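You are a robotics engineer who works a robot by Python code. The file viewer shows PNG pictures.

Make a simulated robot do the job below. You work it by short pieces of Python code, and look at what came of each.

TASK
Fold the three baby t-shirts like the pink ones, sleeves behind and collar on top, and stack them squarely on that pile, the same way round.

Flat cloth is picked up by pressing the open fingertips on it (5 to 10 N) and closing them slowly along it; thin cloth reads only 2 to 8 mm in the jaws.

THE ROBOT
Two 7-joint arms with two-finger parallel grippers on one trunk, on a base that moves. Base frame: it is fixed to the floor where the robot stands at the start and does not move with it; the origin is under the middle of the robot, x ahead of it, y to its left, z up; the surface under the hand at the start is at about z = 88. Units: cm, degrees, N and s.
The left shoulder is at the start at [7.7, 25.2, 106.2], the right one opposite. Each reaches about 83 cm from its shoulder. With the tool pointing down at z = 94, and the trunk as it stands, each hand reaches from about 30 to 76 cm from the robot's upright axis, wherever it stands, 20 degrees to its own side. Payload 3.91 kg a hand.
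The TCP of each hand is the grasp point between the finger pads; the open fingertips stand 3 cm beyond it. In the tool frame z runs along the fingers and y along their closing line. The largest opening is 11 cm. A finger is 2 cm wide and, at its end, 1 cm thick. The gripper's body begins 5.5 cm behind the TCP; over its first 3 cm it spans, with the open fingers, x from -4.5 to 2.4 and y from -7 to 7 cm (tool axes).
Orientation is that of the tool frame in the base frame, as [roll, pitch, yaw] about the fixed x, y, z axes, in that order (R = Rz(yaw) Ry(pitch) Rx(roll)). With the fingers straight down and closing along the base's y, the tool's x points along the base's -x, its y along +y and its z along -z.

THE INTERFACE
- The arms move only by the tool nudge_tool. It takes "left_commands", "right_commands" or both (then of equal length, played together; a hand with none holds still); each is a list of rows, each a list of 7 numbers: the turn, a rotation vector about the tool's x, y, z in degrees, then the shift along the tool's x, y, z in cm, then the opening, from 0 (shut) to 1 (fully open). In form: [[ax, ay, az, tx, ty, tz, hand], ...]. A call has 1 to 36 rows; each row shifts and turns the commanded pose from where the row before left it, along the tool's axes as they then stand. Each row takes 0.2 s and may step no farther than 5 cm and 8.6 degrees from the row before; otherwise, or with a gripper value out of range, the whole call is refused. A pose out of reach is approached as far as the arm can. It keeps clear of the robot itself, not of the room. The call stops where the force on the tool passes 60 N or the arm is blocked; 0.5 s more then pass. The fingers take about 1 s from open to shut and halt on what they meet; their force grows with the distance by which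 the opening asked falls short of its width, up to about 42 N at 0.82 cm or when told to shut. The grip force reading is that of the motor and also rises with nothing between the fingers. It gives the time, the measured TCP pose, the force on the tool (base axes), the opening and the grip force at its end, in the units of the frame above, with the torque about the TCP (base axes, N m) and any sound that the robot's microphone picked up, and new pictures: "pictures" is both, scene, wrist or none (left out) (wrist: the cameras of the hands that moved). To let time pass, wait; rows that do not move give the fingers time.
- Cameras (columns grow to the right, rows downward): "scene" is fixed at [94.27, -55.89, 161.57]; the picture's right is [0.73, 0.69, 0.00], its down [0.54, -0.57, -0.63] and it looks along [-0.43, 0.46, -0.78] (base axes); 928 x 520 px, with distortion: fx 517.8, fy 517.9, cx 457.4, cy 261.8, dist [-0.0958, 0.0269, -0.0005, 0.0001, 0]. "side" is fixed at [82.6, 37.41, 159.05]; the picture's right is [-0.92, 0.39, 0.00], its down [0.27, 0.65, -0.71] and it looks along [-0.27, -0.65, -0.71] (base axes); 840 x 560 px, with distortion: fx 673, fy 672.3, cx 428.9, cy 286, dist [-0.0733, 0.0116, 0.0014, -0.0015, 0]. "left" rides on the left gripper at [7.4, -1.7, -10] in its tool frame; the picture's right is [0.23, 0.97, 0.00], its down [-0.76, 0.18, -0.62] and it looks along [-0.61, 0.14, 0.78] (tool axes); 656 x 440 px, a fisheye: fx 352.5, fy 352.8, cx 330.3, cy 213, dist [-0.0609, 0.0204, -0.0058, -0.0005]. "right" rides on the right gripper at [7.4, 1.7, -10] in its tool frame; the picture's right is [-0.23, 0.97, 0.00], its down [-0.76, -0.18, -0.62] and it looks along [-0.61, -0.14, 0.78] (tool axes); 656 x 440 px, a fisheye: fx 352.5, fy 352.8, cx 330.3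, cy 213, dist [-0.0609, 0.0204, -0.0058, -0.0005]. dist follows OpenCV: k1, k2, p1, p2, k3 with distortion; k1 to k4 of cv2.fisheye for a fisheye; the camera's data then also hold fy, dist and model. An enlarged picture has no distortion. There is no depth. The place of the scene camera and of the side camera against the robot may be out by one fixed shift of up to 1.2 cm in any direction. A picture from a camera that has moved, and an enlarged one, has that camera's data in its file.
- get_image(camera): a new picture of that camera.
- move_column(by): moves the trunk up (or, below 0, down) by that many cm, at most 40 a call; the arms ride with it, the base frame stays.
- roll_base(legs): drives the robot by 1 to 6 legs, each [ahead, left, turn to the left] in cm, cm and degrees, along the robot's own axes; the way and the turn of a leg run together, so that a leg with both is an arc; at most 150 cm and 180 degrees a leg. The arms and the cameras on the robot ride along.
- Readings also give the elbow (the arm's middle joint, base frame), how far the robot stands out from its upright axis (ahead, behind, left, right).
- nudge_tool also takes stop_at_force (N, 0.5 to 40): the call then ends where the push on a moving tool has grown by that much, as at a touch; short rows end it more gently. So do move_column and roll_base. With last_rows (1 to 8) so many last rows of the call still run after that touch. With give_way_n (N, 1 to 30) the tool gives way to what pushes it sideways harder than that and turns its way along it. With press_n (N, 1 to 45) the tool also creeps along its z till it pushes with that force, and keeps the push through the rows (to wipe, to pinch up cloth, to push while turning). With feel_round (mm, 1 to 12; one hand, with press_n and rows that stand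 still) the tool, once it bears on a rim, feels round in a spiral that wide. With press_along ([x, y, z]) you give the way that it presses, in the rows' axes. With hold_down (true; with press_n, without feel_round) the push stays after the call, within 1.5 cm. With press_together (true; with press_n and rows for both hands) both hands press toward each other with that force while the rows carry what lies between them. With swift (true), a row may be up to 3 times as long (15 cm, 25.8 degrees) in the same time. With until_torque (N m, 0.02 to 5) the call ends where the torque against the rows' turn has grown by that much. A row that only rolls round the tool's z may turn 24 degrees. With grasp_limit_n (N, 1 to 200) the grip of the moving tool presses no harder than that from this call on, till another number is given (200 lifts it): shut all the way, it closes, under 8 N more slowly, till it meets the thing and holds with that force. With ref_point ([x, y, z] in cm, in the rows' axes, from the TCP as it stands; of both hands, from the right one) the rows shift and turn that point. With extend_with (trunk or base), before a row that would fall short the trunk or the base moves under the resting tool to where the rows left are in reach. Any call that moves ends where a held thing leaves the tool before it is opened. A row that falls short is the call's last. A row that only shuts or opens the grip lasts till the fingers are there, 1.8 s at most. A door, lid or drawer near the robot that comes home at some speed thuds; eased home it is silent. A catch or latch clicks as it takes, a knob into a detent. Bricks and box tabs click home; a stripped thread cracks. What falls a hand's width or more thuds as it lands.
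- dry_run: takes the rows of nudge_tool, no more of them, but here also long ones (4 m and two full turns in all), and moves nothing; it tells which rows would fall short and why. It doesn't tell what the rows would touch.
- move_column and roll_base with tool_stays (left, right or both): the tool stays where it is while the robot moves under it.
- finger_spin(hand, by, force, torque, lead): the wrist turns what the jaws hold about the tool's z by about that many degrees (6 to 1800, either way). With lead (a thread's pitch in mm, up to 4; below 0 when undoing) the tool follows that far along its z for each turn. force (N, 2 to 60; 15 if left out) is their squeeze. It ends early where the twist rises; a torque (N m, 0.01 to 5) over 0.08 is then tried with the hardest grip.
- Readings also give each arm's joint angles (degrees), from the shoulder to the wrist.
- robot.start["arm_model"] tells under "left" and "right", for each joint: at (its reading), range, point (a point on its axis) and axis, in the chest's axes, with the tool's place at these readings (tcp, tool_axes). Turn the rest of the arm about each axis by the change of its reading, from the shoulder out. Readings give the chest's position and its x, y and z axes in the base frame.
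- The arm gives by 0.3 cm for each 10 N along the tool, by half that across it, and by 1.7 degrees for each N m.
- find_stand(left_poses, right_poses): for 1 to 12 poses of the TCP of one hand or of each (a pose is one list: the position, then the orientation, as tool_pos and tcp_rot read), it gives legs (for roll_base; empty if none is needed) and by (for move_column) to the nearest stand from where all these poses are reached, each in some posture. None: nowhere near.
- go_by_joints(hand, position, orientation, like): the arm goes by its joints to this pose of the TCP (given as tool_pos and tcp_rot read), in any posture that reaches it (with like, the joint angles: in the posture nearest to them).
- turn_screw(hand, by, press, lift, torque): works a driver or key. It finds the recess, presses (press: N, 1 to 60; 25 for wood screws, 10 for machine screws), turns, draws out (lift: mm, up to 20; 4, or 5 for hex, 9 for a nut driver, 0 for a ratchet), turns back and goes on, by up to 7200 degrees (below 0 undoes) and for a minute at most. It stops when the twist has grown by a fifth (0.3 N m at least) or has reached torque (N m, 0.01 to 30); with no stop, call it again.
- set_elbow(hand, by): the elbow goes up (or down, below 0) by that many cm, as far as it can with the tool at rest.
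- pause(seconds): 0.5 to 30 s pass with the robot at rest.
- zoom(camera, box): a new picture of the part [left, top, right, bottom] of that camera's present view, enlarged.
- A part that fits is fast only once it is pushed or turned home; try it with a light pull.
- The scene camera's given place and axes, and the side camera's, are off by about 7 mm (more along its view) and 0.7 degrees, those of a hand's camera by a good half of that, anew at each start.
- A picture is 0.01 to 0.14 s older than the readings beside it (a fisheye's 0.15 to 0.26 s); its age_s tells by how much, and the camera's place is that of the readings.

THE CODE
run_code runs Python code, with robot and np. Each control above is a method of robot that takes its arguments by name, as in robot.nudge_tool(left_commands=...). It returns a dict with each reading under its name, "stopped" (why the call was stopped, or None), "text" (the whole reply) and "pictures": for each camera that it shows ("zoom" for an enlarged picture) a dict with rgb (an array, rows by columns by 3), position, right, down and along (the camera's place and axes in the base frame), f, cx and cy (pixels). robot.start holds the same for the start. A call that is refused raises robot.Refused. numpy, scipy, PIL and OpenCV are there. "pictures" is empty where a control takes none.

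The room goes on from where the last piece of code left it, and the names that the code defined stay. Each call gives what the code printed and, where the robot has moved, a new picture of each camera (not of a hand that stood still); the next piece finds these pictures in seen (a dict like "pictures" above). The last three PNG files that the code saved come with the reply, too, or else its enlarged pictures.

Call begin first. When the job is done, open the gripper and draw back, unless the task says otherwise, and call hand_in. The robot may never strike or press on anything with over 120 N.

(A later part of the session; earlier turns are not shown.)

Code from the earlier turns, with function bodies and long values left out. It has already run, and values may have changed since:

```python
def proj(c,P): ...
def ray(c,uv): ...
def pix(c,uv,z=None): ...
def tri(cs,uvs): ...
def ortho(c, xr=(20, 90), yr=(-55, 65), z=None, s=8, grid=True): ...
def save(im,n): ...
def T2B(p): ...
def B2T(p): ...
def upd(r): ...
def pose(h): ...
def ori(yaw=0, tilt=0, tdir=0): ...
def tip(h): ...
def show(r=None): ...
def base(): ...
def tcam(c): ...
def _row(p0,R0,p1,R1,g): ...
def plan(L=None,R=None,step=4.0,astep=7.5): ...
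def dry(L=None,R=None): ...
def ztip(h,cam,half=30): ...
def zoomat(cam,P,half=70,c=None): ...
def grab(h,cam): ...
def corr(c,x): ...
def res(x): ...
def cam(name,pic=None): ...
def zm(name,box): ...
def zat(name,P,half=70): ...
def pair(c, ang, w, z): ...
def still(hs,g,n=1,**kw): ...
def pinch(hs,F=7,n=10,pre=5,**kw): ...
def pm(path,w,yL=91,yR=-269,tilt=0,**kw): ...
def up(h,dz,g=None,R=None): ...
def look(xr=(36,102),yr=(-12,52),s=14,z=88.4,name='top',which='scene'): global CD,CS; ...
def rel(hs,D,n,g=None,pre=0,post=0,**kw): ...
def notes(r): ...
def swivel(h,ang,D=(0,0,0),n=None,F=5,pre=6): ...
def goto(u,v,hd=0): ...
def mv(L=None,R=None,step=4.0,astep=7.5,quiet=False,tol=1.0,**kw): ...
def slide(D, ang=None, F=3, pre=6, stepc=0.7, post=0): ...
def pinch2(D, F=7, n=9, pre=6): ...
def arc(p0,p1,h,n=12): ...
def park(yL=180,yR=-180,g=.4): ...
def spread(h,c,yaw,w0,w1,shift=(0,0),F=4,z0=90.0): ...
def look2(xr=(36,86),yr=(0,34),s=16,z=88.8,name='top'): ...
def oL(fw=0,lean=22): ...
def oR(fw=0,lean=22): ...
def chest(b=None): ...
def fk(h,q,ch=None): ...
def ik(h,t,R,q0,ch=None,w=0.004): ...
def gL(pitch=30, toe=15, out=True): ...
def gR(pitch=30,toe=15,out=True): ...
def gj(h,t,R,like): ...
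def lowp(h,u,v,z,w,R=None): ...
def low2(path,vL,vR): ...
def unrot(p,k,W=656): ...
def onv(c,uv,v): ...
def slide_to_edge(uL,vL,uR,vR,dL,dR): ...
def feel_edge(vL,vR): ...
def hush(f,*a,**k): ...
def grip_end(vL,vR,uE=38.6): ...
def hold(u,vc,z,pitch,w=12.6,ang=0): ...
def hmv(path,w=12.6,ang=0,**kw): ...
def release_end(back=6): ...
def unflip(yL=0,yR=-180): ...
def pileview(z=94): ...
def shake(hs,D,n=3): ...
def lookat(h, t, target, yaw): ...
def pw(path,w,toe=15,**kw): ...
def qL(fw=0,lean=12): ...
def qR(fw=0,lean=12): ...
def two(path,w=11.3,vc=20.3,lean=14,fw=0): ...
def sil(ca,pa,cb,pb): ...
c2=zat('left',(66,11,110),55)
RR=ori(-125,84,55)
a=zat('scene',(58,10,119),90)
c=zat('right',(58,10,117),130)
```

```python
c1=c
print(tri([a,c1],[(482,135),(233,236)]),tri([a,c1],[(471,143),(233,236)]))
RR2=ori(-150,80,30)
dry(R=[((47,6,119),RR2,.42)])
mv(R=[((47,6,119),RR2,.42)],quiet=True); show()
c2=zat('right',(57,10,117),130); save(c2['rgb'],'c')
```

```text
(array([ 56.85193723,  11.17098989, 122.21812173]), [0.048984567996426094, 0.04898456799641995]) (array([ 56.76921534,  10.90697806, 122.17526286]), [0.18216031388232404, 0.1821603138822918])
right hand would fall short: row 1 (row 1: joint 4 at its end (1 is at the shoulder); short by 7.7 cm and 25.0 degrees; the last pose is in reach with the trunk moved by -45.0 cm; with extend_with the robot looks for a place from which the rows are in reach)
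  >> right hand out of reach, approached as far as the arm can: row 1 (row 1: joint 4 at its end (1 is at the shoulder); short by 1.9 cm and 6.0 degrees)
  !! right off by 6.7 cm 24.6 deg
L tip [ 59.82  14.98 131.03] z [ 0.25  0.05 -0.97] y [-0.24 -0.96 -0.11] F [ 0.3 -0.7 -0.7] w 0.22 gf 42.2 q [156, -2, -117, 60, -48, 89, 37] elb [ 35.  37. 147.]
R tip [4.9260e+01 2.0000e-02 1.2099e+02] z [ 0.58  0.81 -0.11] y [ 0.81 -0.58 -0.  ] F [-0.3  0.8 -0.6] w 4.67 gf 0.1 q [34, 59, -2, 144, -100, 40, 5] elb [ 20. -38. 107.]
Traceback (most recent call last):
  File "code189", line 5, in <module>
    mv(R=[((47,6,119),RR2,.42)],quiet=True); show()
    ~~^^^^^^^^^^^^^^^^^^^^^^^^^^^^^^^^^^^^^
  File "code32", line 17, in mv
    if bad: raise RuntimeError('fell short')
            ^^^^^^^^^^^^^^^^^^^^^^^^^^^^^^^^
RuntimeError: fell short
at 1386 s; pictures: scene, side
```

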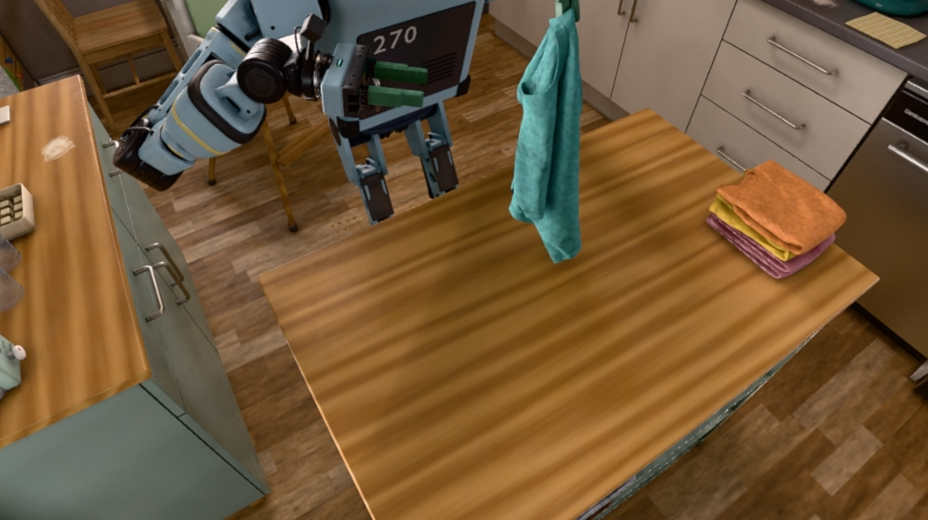

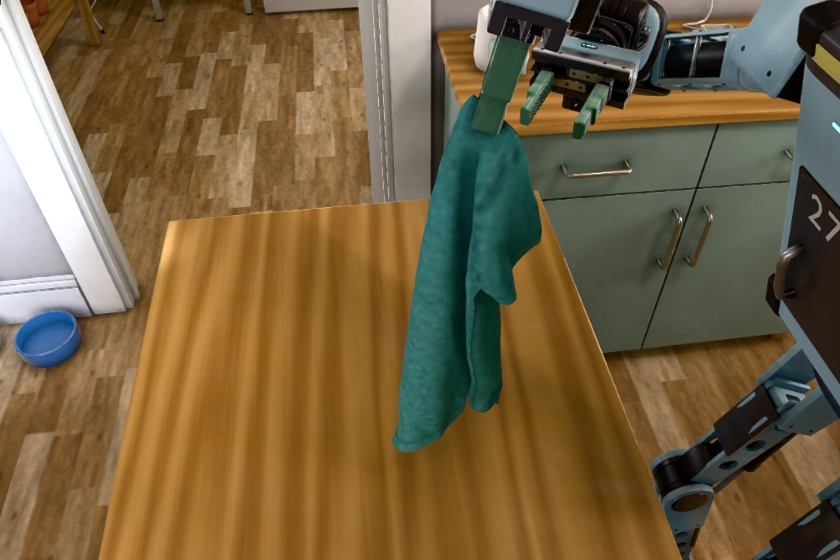

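```python
RR=ori(-100,84,80)
mv(R=[((56,-4,121),RR,.42)],quiet=True,tol=2)
WL=[((60,16,131),ori(235,15,-20))]
dry(L=WL)
mv(L=WL,astep=4,quiet=True); upd(robot.pause(seconds=2)); show()
a=zat('scene',(60,11,118),90); save(a['rgb'],'a')
c=zat('right',(60,11,117),130); save(c['rgb'],'c')
```

```text
every row is in reach
L tip [ 59.93  16.13 131.03] z [ 0.25 -0.09 -0.97] y [ 0.78 -0.57  0.25] F [-0.1  0.3 -0.4] w 0.22 gf 41.6 q [156, 5, -116, 66, -45, 83, 107] elb [ 35.  41. 147.]
R tip [ 55.98  -3.78 120.92] z [ 0.17  0.98 -0.1 ] y [ 0.99 -0.17  0.  ] F [0.  0.  0.2] w 4.67 gf 0.0 q [53, 47, -10, 106, -57, 68, -45] elb [ 28. -33. 105.]
at 1395 s; pictures: scene, right, left, side, a.png, c.png
```

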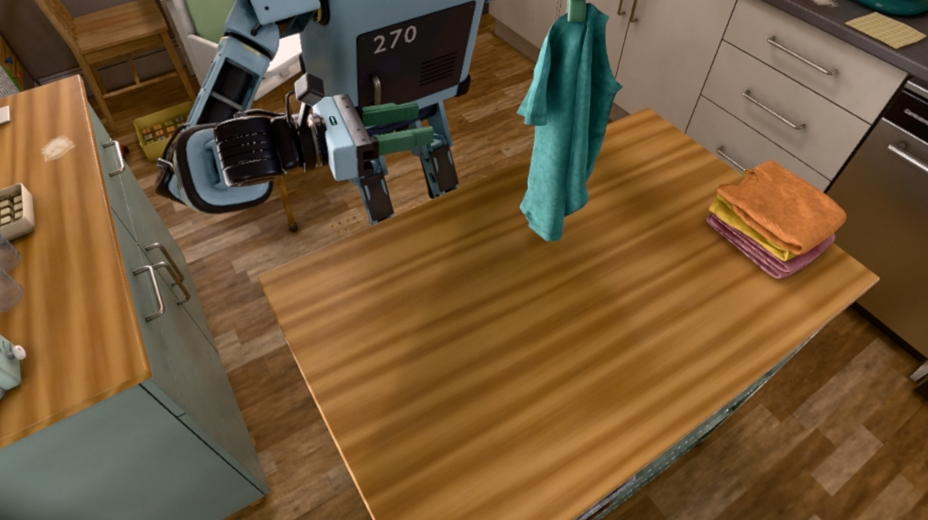

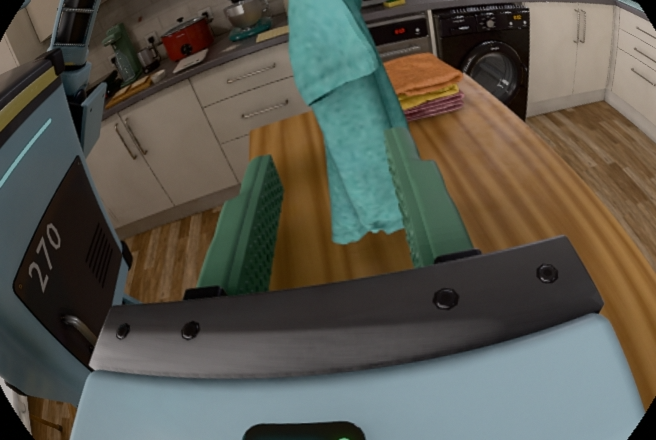

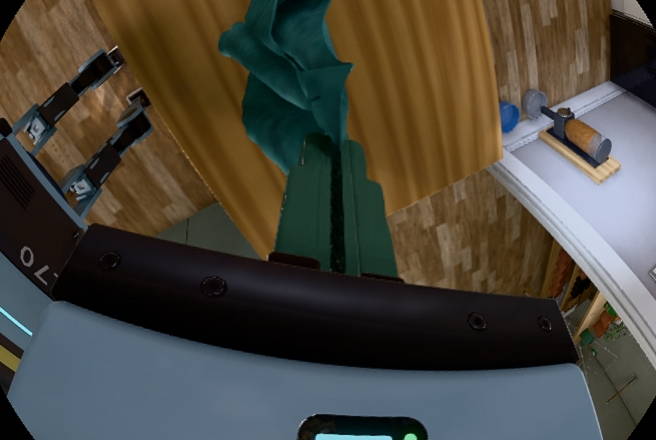

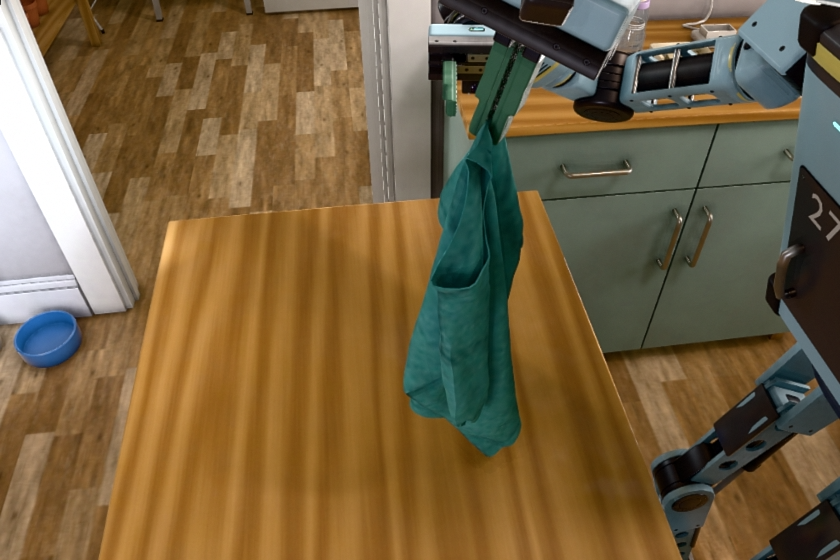

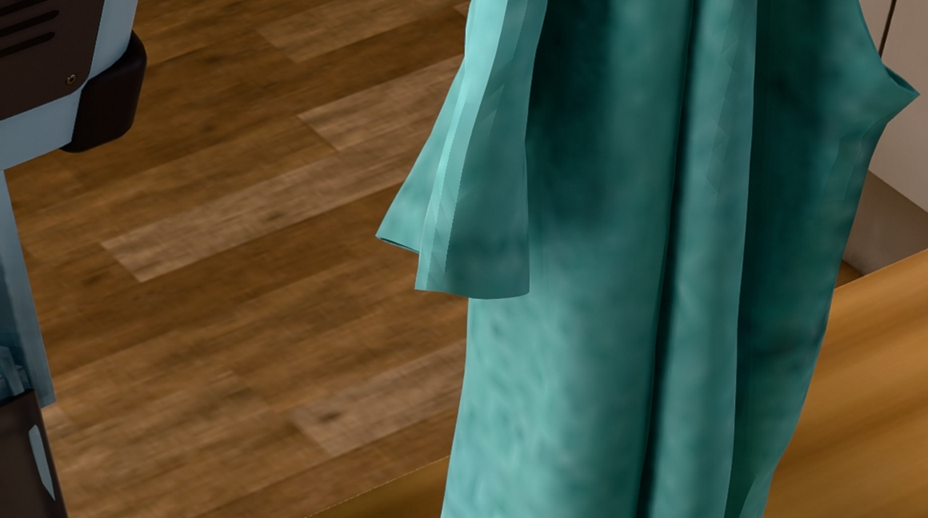

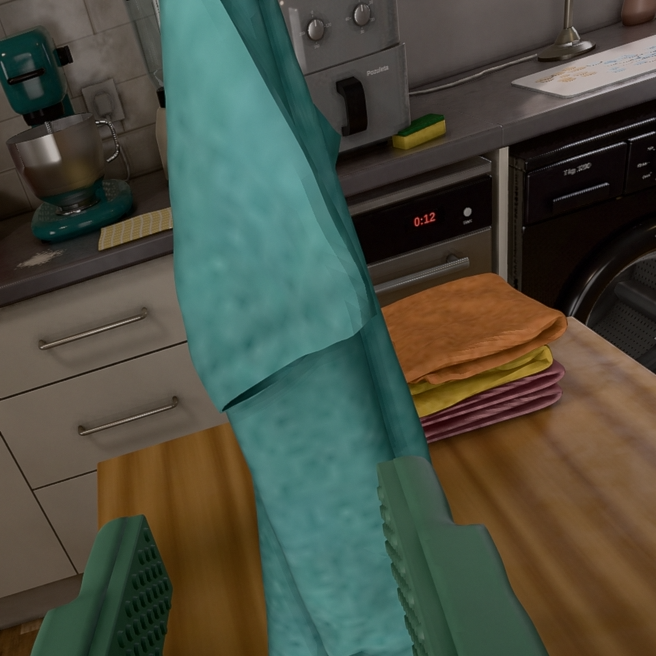

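```python
mv(R=[((56,-9,121),)],quiet=True,tol=2)
WL=[((58,17,130),ori(155,12,-30)),((58,17,130),ori(70,14,15))]
dry(L=WL)
mv(L=WL,astep=5,quiet=True); upd(robot.pause(seconds=2)); show()
a=zat('scene',(58,11,120),90); save(a['rgb'],'a')
c=zat('right',(58,11,118),110); save(c['rgb'],'c')
```

```text
every row is in reach
L tip [ 58.07  17.11 130.2 ] z [ 0.23  0.07 -0.97] y [-0.92  0.34 -0.19] F [0.1 1.2 0.3] w 0.21 gf 41.4 q [143, 6, -94, 69, -69, 101, -47] elb [ 39.  41. 143.]
R tip [ 56.03  -9.16 121.03] z [ 0.17  0.98 -0.1 ] y [ 0.98 -0.17  0.  ] F [ 0.3 -0.5  0. ] w 4.67 gf 0.1 q [50, 50, -5, 101, -52, 74, -49] elb [ 27. -35. 106.]
at 1406 s; pictures: scene, right, left, side, a.png, c.png
```

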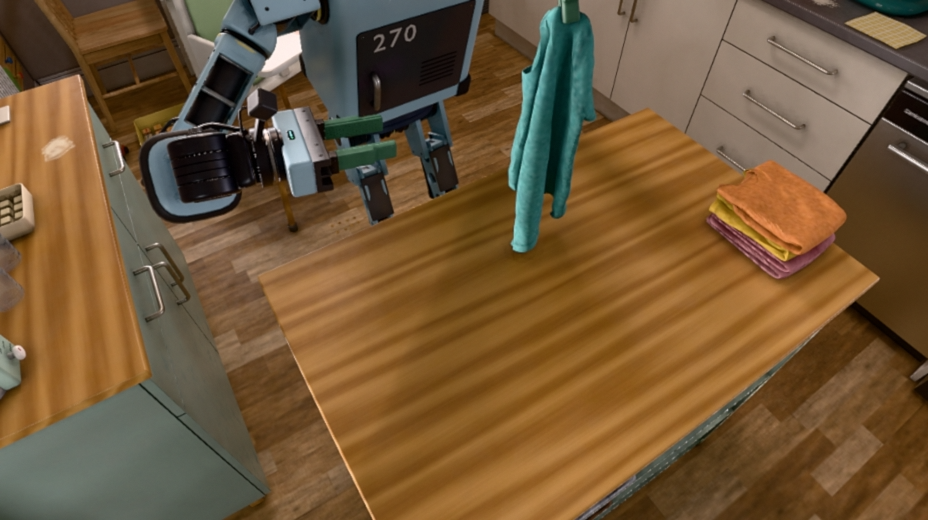

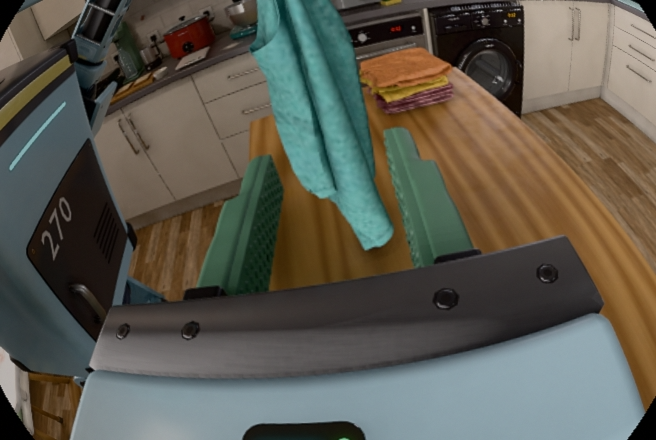

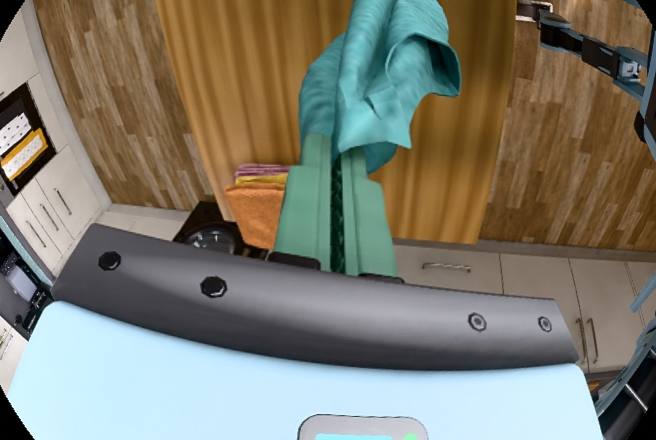

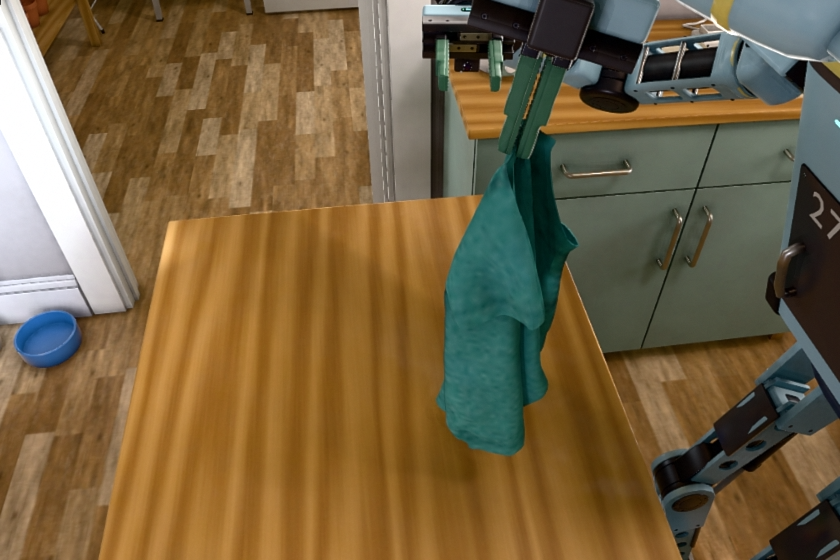

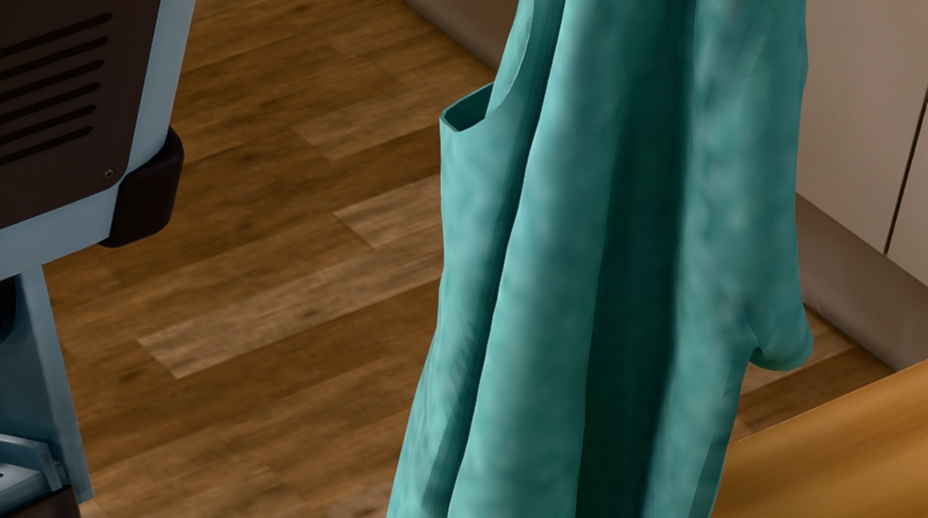

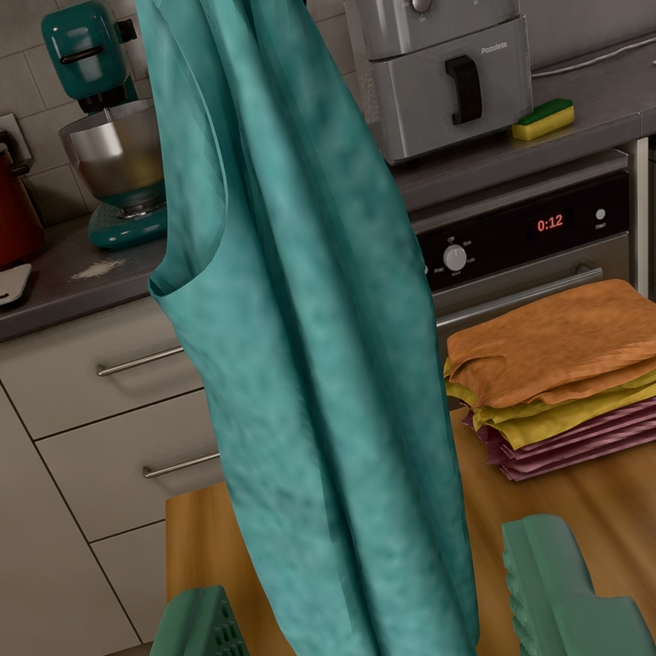

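```python
for R_ in [ori(125,14,70),ori(125,10,60),ori(125,6,50)]:
    dry(L=[((56,20,129),R_)])
```

```text
every row is in reach
every row is in reach
every row is in reach
at 1406 s; pictures: scene, side
```

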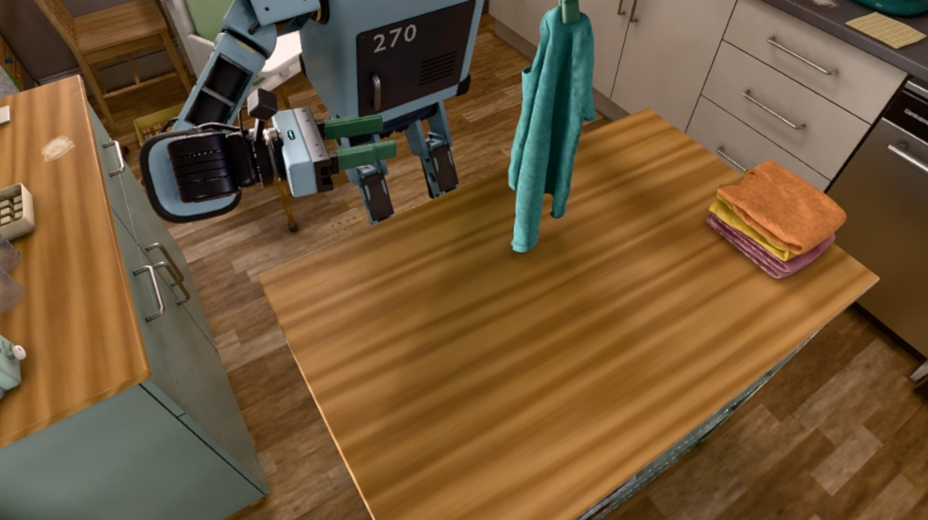

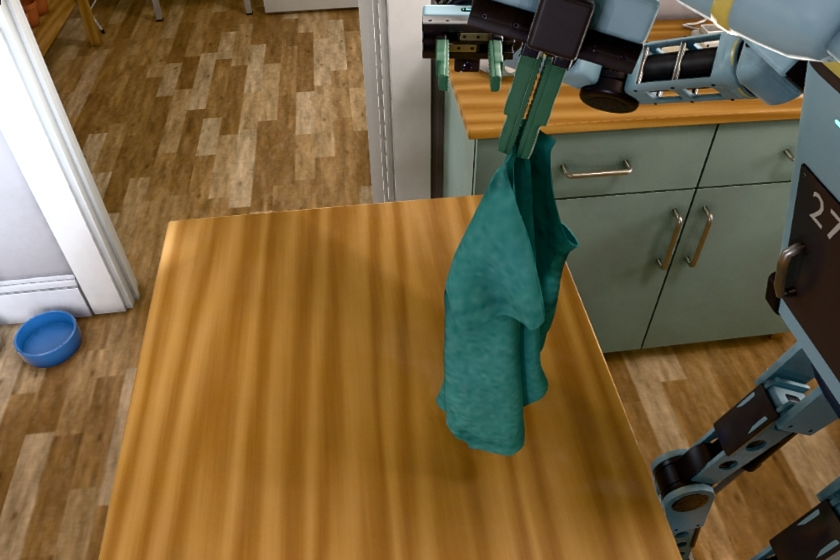

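```python
mv(L=[((56,20,129),ori(130,13,78))],R=[((54,-4,120),)],astep=4,quiet=True,tol=1.5); upd(robot.pause(seconds=2)); show()
a=zat('scene',(56,14,118),90); save(a['rgb'],'a')
c=zat('right',(56,14,117),110); save(c['rgb'],'c')
```

```text
L tip [ 55.89  19.91 128.83] z [ 0.05  0.22 -0.97] y [-0.76 -0.62 -0.18] F [ 0.6  0.2 -0.4] w 0.21 gf 42.2 q [148, 3, -104, 65, -58, 108, 7] elb [ 38.  40. 144.]
R tip [ 53.96  -3.93 120.13] z [ 0.17  0.98 -0.1 ] y [ 0.99 -0.17  0.  ] F [0.3 0.1 1.1] w 4.67 gf 0.0 q [48, 49, -8, 111, -56, 66, -44] elb [ 27. -35. 105.]
at 1412 s; pictures: scene, right, left, side, a.png, c.png
```

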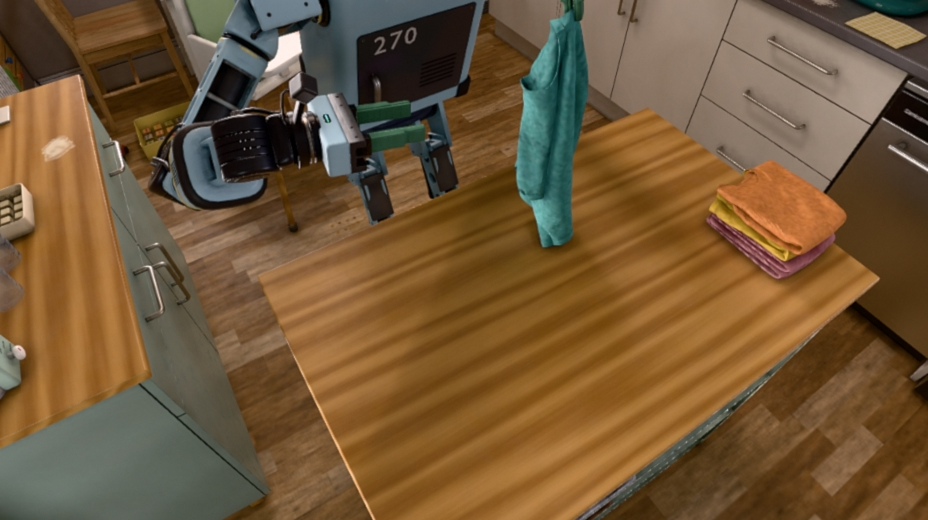

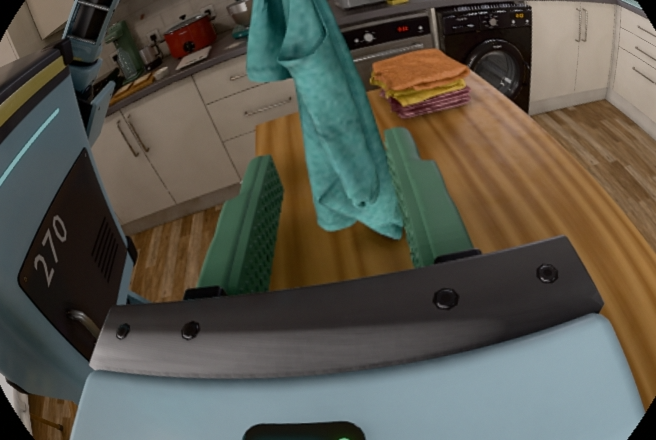

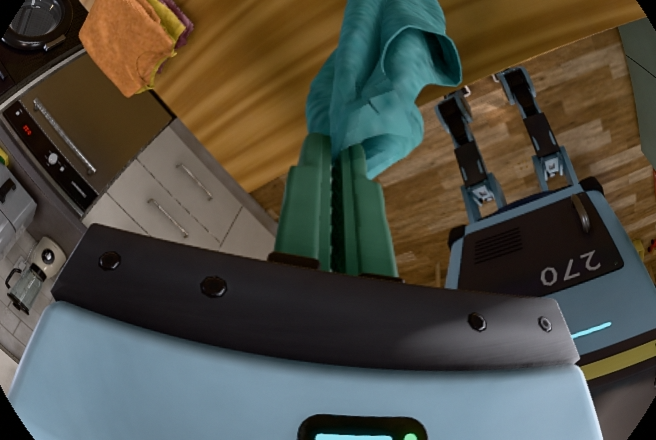

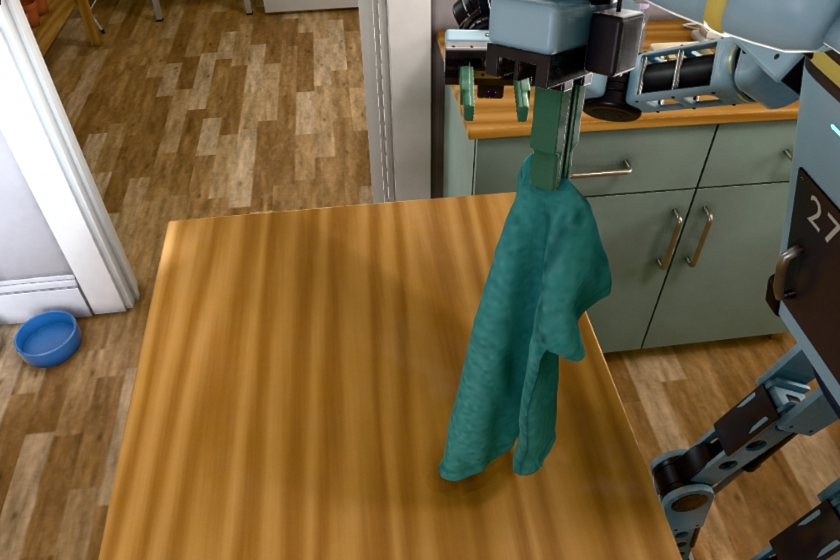

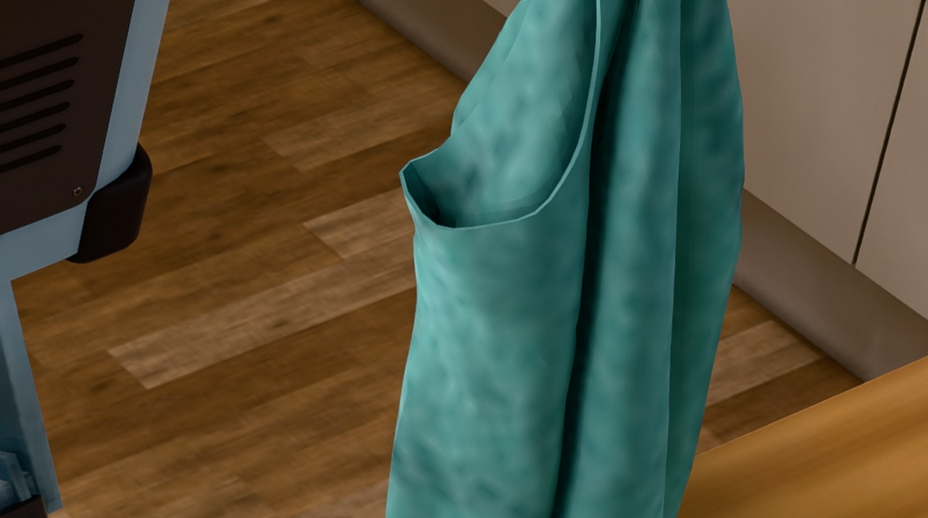

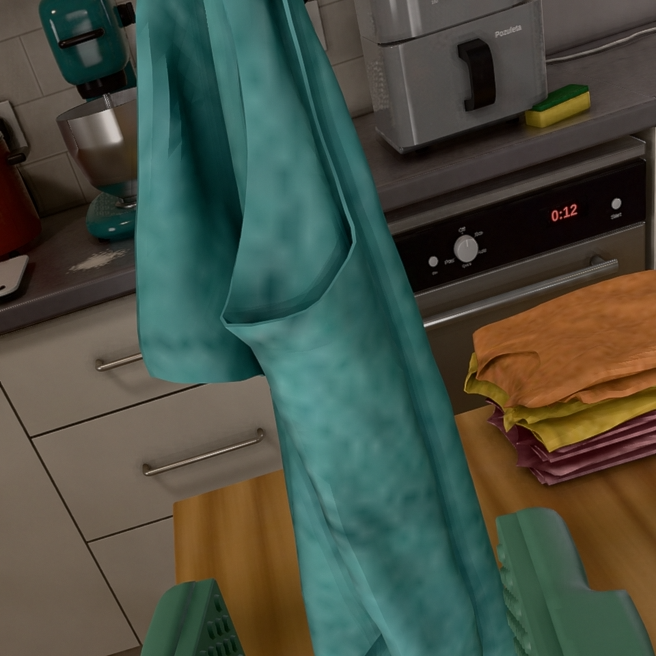

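```python
r=upd(robot.roll_base(legs=[[-7,0,0]],tool_stays='left')); notes(r); print(r['stopped']); base()
for R_ in [ori(160,13,108),ori(160,10,95),ori(160,8,80)]:
    dry(L=[((54,20,129),R_)])
show()
```

```text
None
base(T) [ 2.  15.5] head -0.1 chest [  3.4  15.7 122.6] [0.9288, -0.2408, -0.2817] trunk [-47.4, 4.0] out [62.0, 28.0, 31.4, 58.0]
left hand would fall short: row 2 (row 2: the arm would meet the robot's body; short by 0.7 cm and 12.0 degrees; no clear posture reaches the last pose from here; it does with the base 10.0 cm ahead and 0.0 to the left; it does with the tool turned by [-9.0, -12.0, -3.0] degrees about the base axes; with extend_with the robot looks for a place from which the rows are in reach)
every row is in reach
every row is in reach
L tip [ 56.11  19.84 128.88] z [ 0.05  0.22 -0.97] y [-0.76 -0.62 -0.18] F [ 0.1 -0.3 -0.6] w 0.21 gf 42.0 q [142, -8, -107, 36, -64, 112, -10] elb [ 33.  34. 140.]
R tip [ 46.97  -4.12 120.1 ] z [ 0.17  0.98 -0.1 ] y [ 0.99 -0.17  0.  ] F [ 0.6 -0.   0.4] w 4.67 gf 0.1 q [48, 49, -7, 111, -56, 66, -44] elb [ 19. -34. 105.]
at 1416 s; pictures: scene, right, side
```

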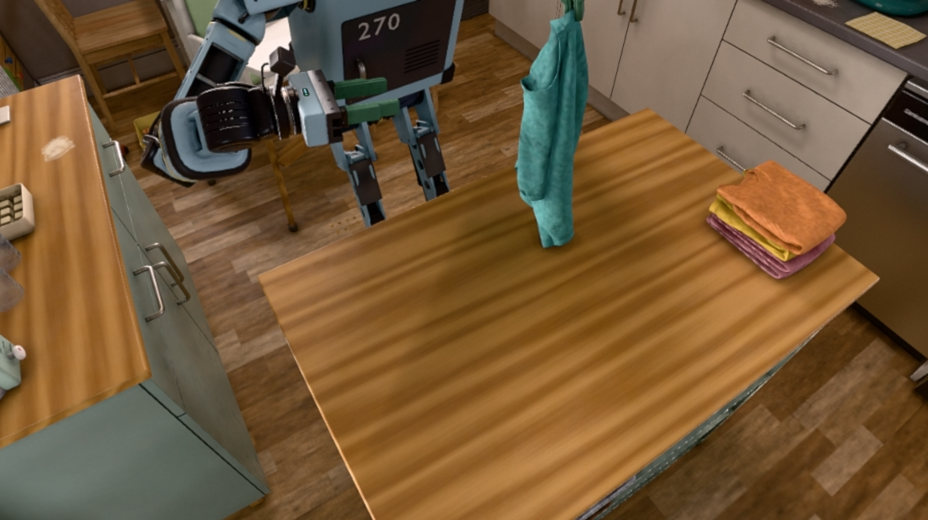

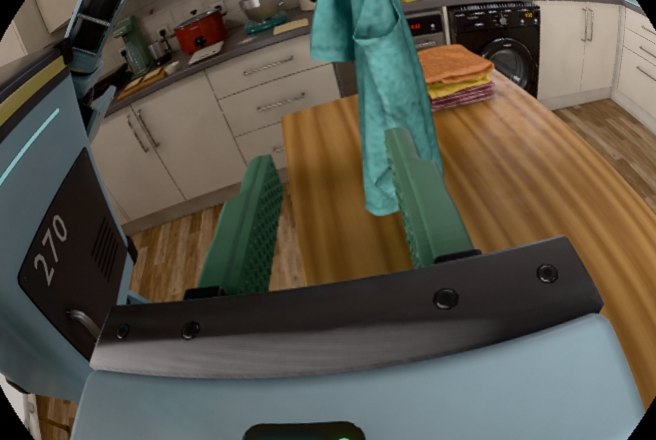

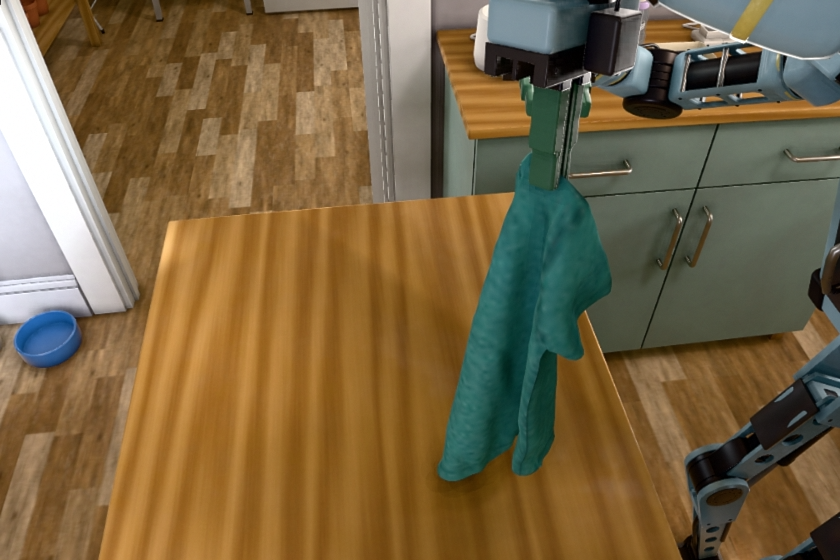

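```python
RR=ori(-125,82,55)
mv(L=[((54,20,129),ori(165,10,95))],R=[((45,1,118),RR,.4)],astep=4,quiet=True,tol=1.5); upd(robot.pause(seconds=2)); show()
a=zat('scene',(54,14,118),80); save(a['rgb'],'a')
c=zat('right',(54,14,117),110); save(c['rgb'],'c')
```

```text
L tip [ 53.88  20.05 128.94] z [-0.02  0.17 -0.98] y [-0.26 -0.95 -0.16] F [-0.2 -0.1 -0.2] w 0.21 gf 41.6 q [143, -4, -107, 42, -58, 112, 29] elb [ 32.  35. 141.]
R tip [ 45.03   1.04 118.  ] z [ 0.57  0.81 -0.14] y [ 0.82 -0.58 -0.  ] F [-0.   0.4 -0.8] w 4.36 gf 0.1 q [39, 60, -14, 139, -103, 36, 2] elb [ 14. -38. 107.]
at 1421 s; pictures: scene, right, left, side, a.png, c.png
```

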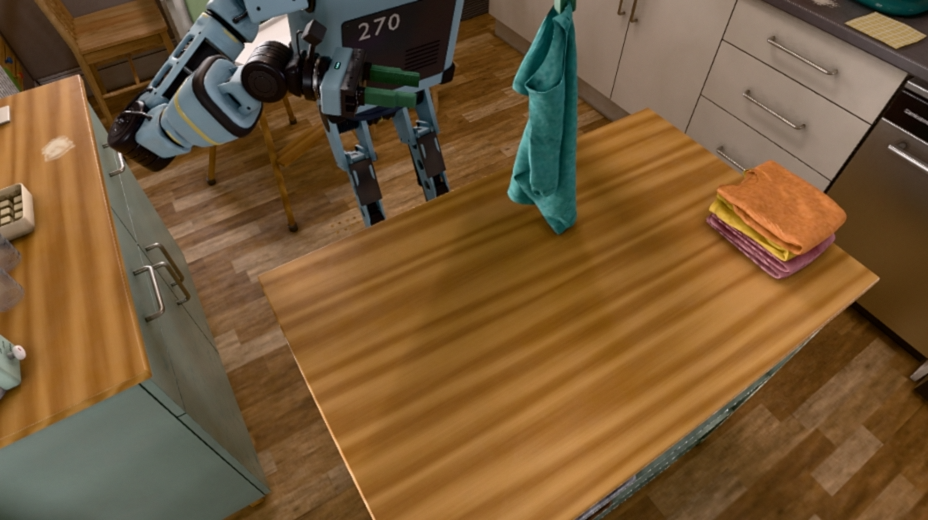

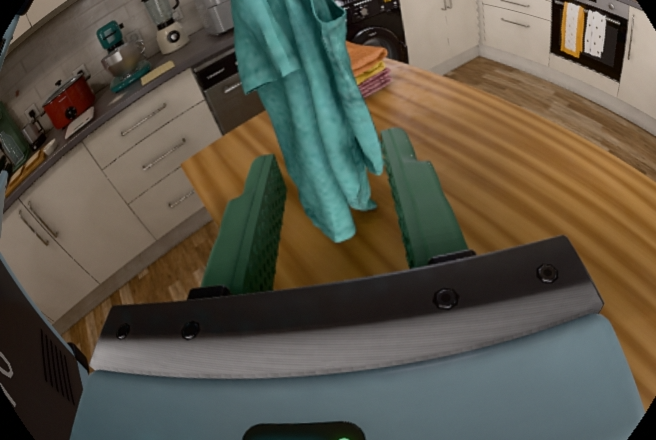

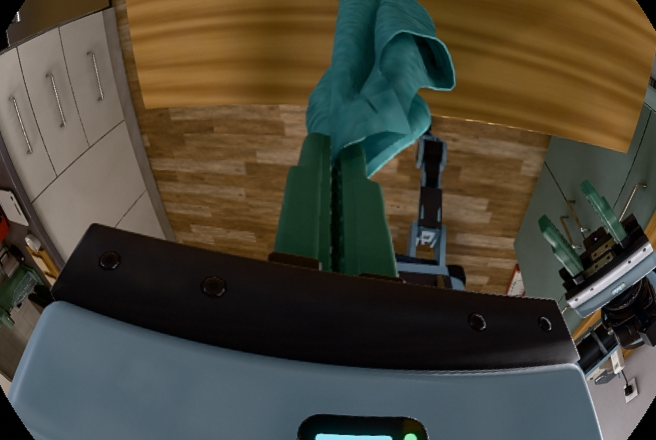

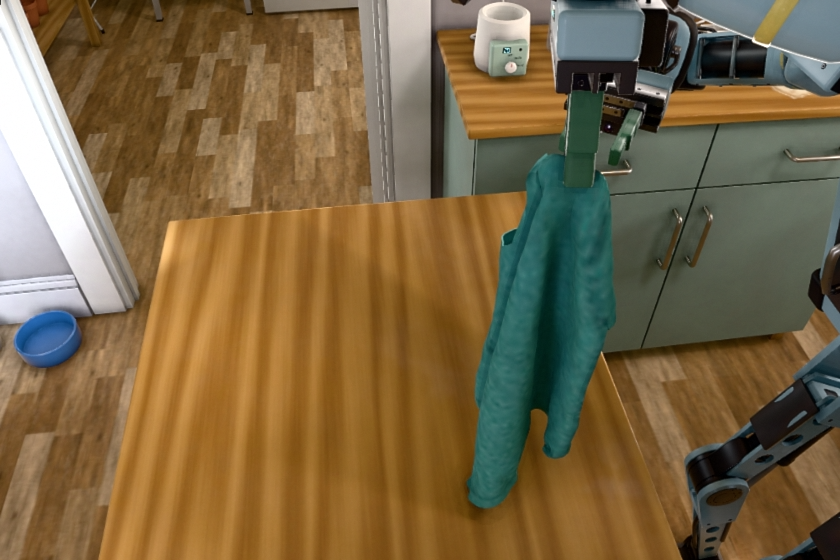

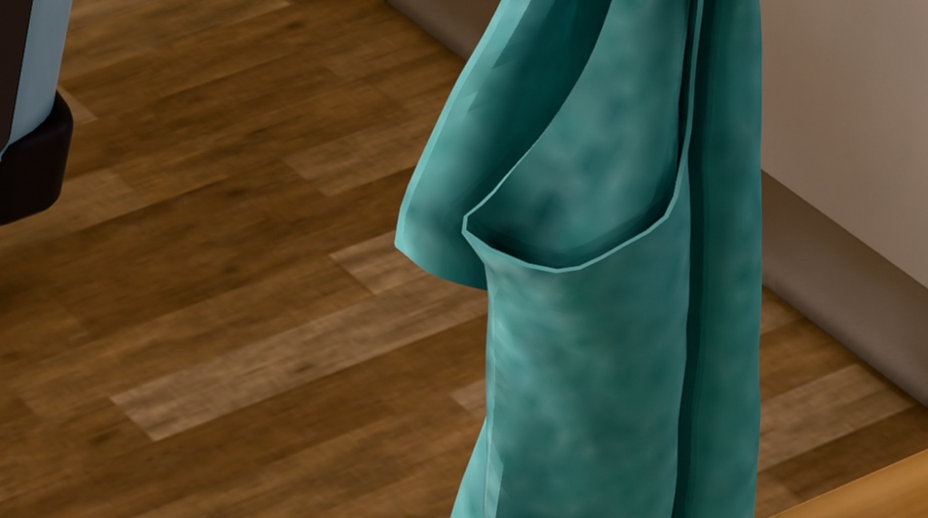

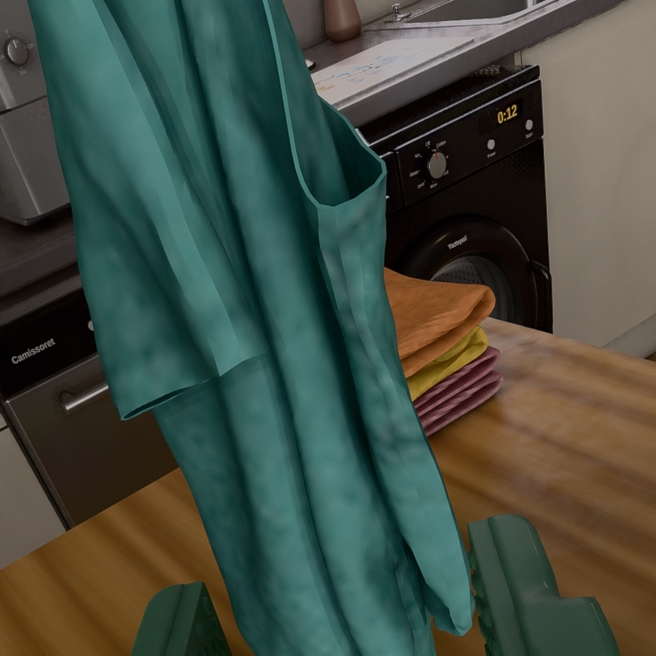

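```python
print(tri([a,c],[(464,230),(333,207)]),tri([a,c],[(466,217),(319,205)]),tri([a,c],[(570,270),(385,170)]))
sil(a,[(485,265),(489,300),(489,340),(488,380),(488,420),(475,460),(455,510)],c,[(333,207),(338,245),(345,275),(362,325),(385,385),(400,420),(440,520)])
print()
sil(a,[(485,265),(489,300),(489,340),(488,380),(488,420),(475,460),(455,510)],c,[(319,205),(320,245),(335,295),(355,360),(375,420),(400,500)])
```

```text
(array([ 54.58344278,  13.47556612, 119.79779981]), [0.06323815461419062, 0.06323815461422011]) (array([ 54.30333198,  13.73731087, 119.93008945]), [0.05958209498241021, 0.05958209498243826]) (array([ 57.44734152,  14.66376691, 119.73161262]), [0.032879870962481475, 0.03287987096246495])
(485, 265) [338. 247.] [ 54.8  14.1 118.6] 0.0
(489, 300) [346. 279.] [ 55.   14.3 117.6] 0.01
(489, 340) [358. 314.] [ 55.2  14.3 116.5] 0.01
(488, 380) [371. 348.] [ 55.3  14.2 115.3] 0.01
(488, 420) [382. 378.] [ 55.5  14.2 114.1] 0.01
(475, 460) [396. 411.] [ 55.6  13.9 113. ] 0.01
(455, 510) [412. 451.] [ 55.6  13.4 111.6] 0.02

(485, 265) [325. 262.] [ 54.5  14.4 118.3] 0.0
(489, 300) [334. 293.] [ 54.6  14.6 117.3] 0.0
(489, 340) [345. 328.] [ 54.8  14.6 116.1] 0.0
(488, 380) [356. 362.] [ 54.9  14.6 114.9] 0.0
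(488, 420) [366. 394.] [ 55.1  14.7 113.7] 0.0
(475, 460) [378. 430.] [ 55.   14.4 112.5] 0.01
(455, 510) [392. 474.] [ 54.9  14.  110.9] 0.01
at 1421 s; pictures: none, as the robot has not moved
```

```python
f=RR[:,2]; P=np.array([55.35,14.25,115.0])
mv(R=[(P-5*f,RR,.36)],quiet=True,step=2)
mv(R=[(P+1.9*f,RR,.36)],step=1)
a=zat('scene',(55,14,117),70); save(a['rgb'],'a')
c=zat('right',(55,14,116),110); save(c['rgb'],'c')
```

```text
L tip [ 53.9   20.07 128.9 ] z [-0.02  0.17 -0.98] y [-0.26 -0.95 -0.16] F [-0.5  0.3 -0.9] w 0.21 gf 42.7 q [143, -4, -107, 42, -58, 112, 29] elb [ 32.  35. 141.]
R tip [ 56.31  15.76 114.74] z [ 0.57  0.81 -0.14] y [ 0.82 -0.58  0.  ] F [ 0.6 -0.3 -0.2] w 3.98 gf 0.1 q [59, 26, -37, 115, -128, 45, 3] elb [ 28. -22. 101.]
at 1426 s; pictures: scene, right, side, a.png, c.png
```

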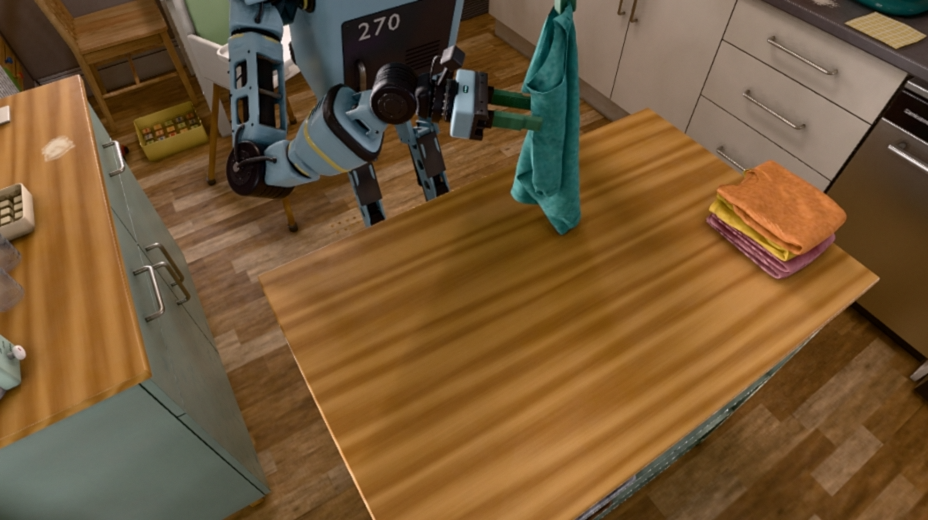

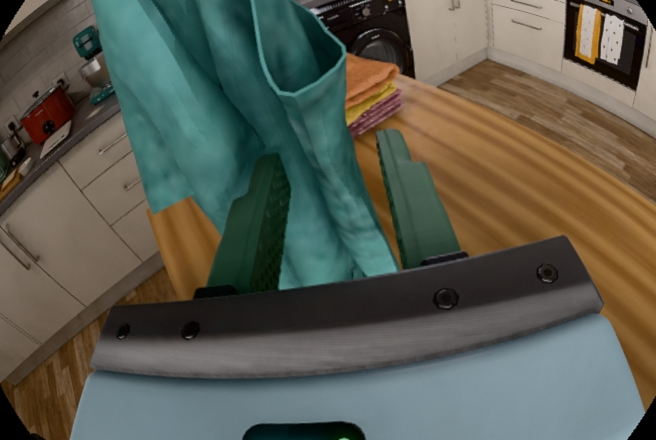

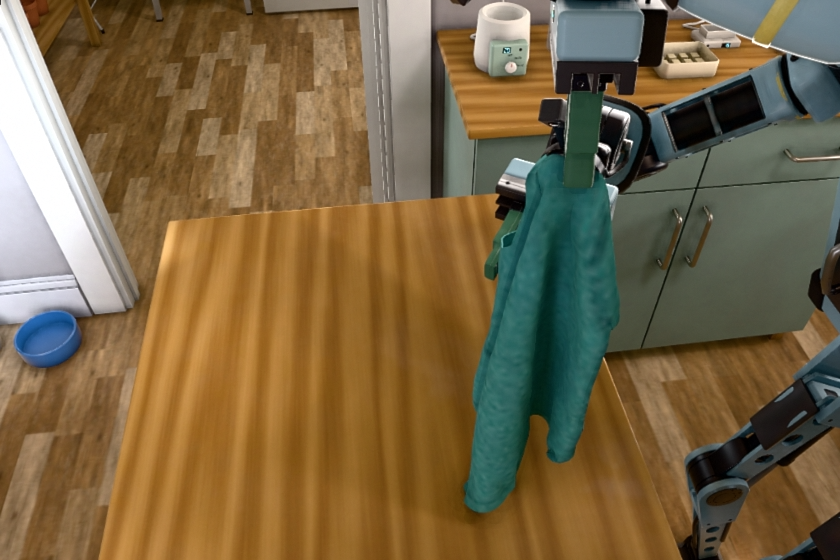

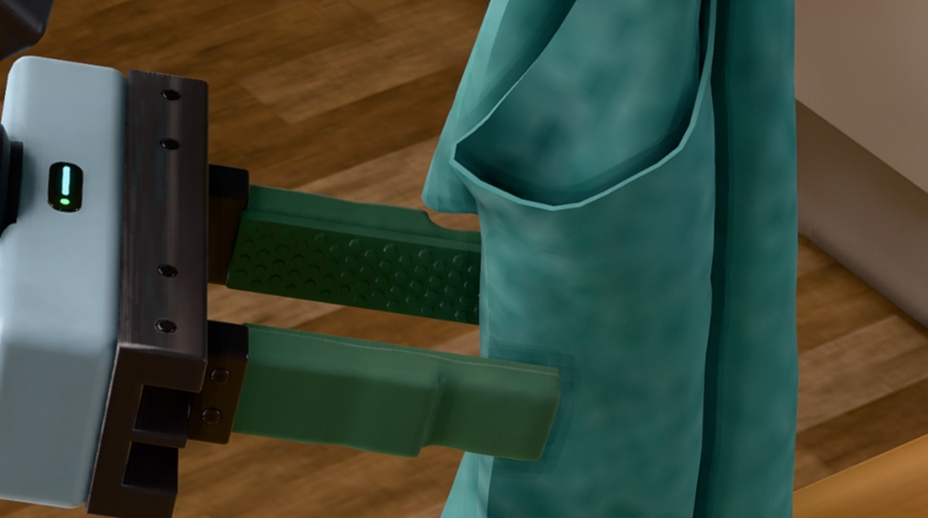

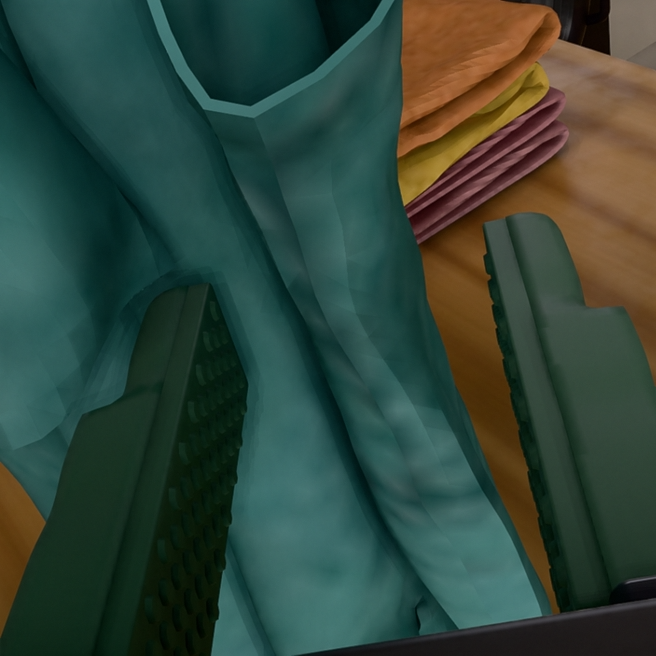

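```python
y=RR[:,1]
mv(R=[(P+1.0*f+0.3*y,RR,.25),(P+1.0*f+0.2*y,RR,.17),(P+1.8*f+0.2*y,RR,.17)],step=.5,quiet=True)
still('R',0,n=4); still('R',0,n=4); show()
c=zat('right',(55,14,116),110); save(c['rgb'],'c')
a=zat('scene',(55,14,117),70); save(a['rgb'],'a')
```

```text
L tip [ 53.94  19.89 128.93] z [-0.02  0.17 -0.98] y [-0.26 -0.95 -0.16] F [ 0.6 -0.2  0.1] w 0.21 gf 41.9 q [143, -4, -107, 42, -58, 112, 29] elb [ 32.  35. 141.]
R tip [ 56.67  15.51 114.76] z [ 0.57  0.81 -0.14] y [ 0.82 -0.58 -0.  ] F [-0.   0.1  0.8] w 0.25 gf 42.0 q [59, 26, -37, 115, -127, 44, 2] elb [ 28. -23. 101.]
at 1435 s; pictures: scene, right, side, c.png, a.png
```

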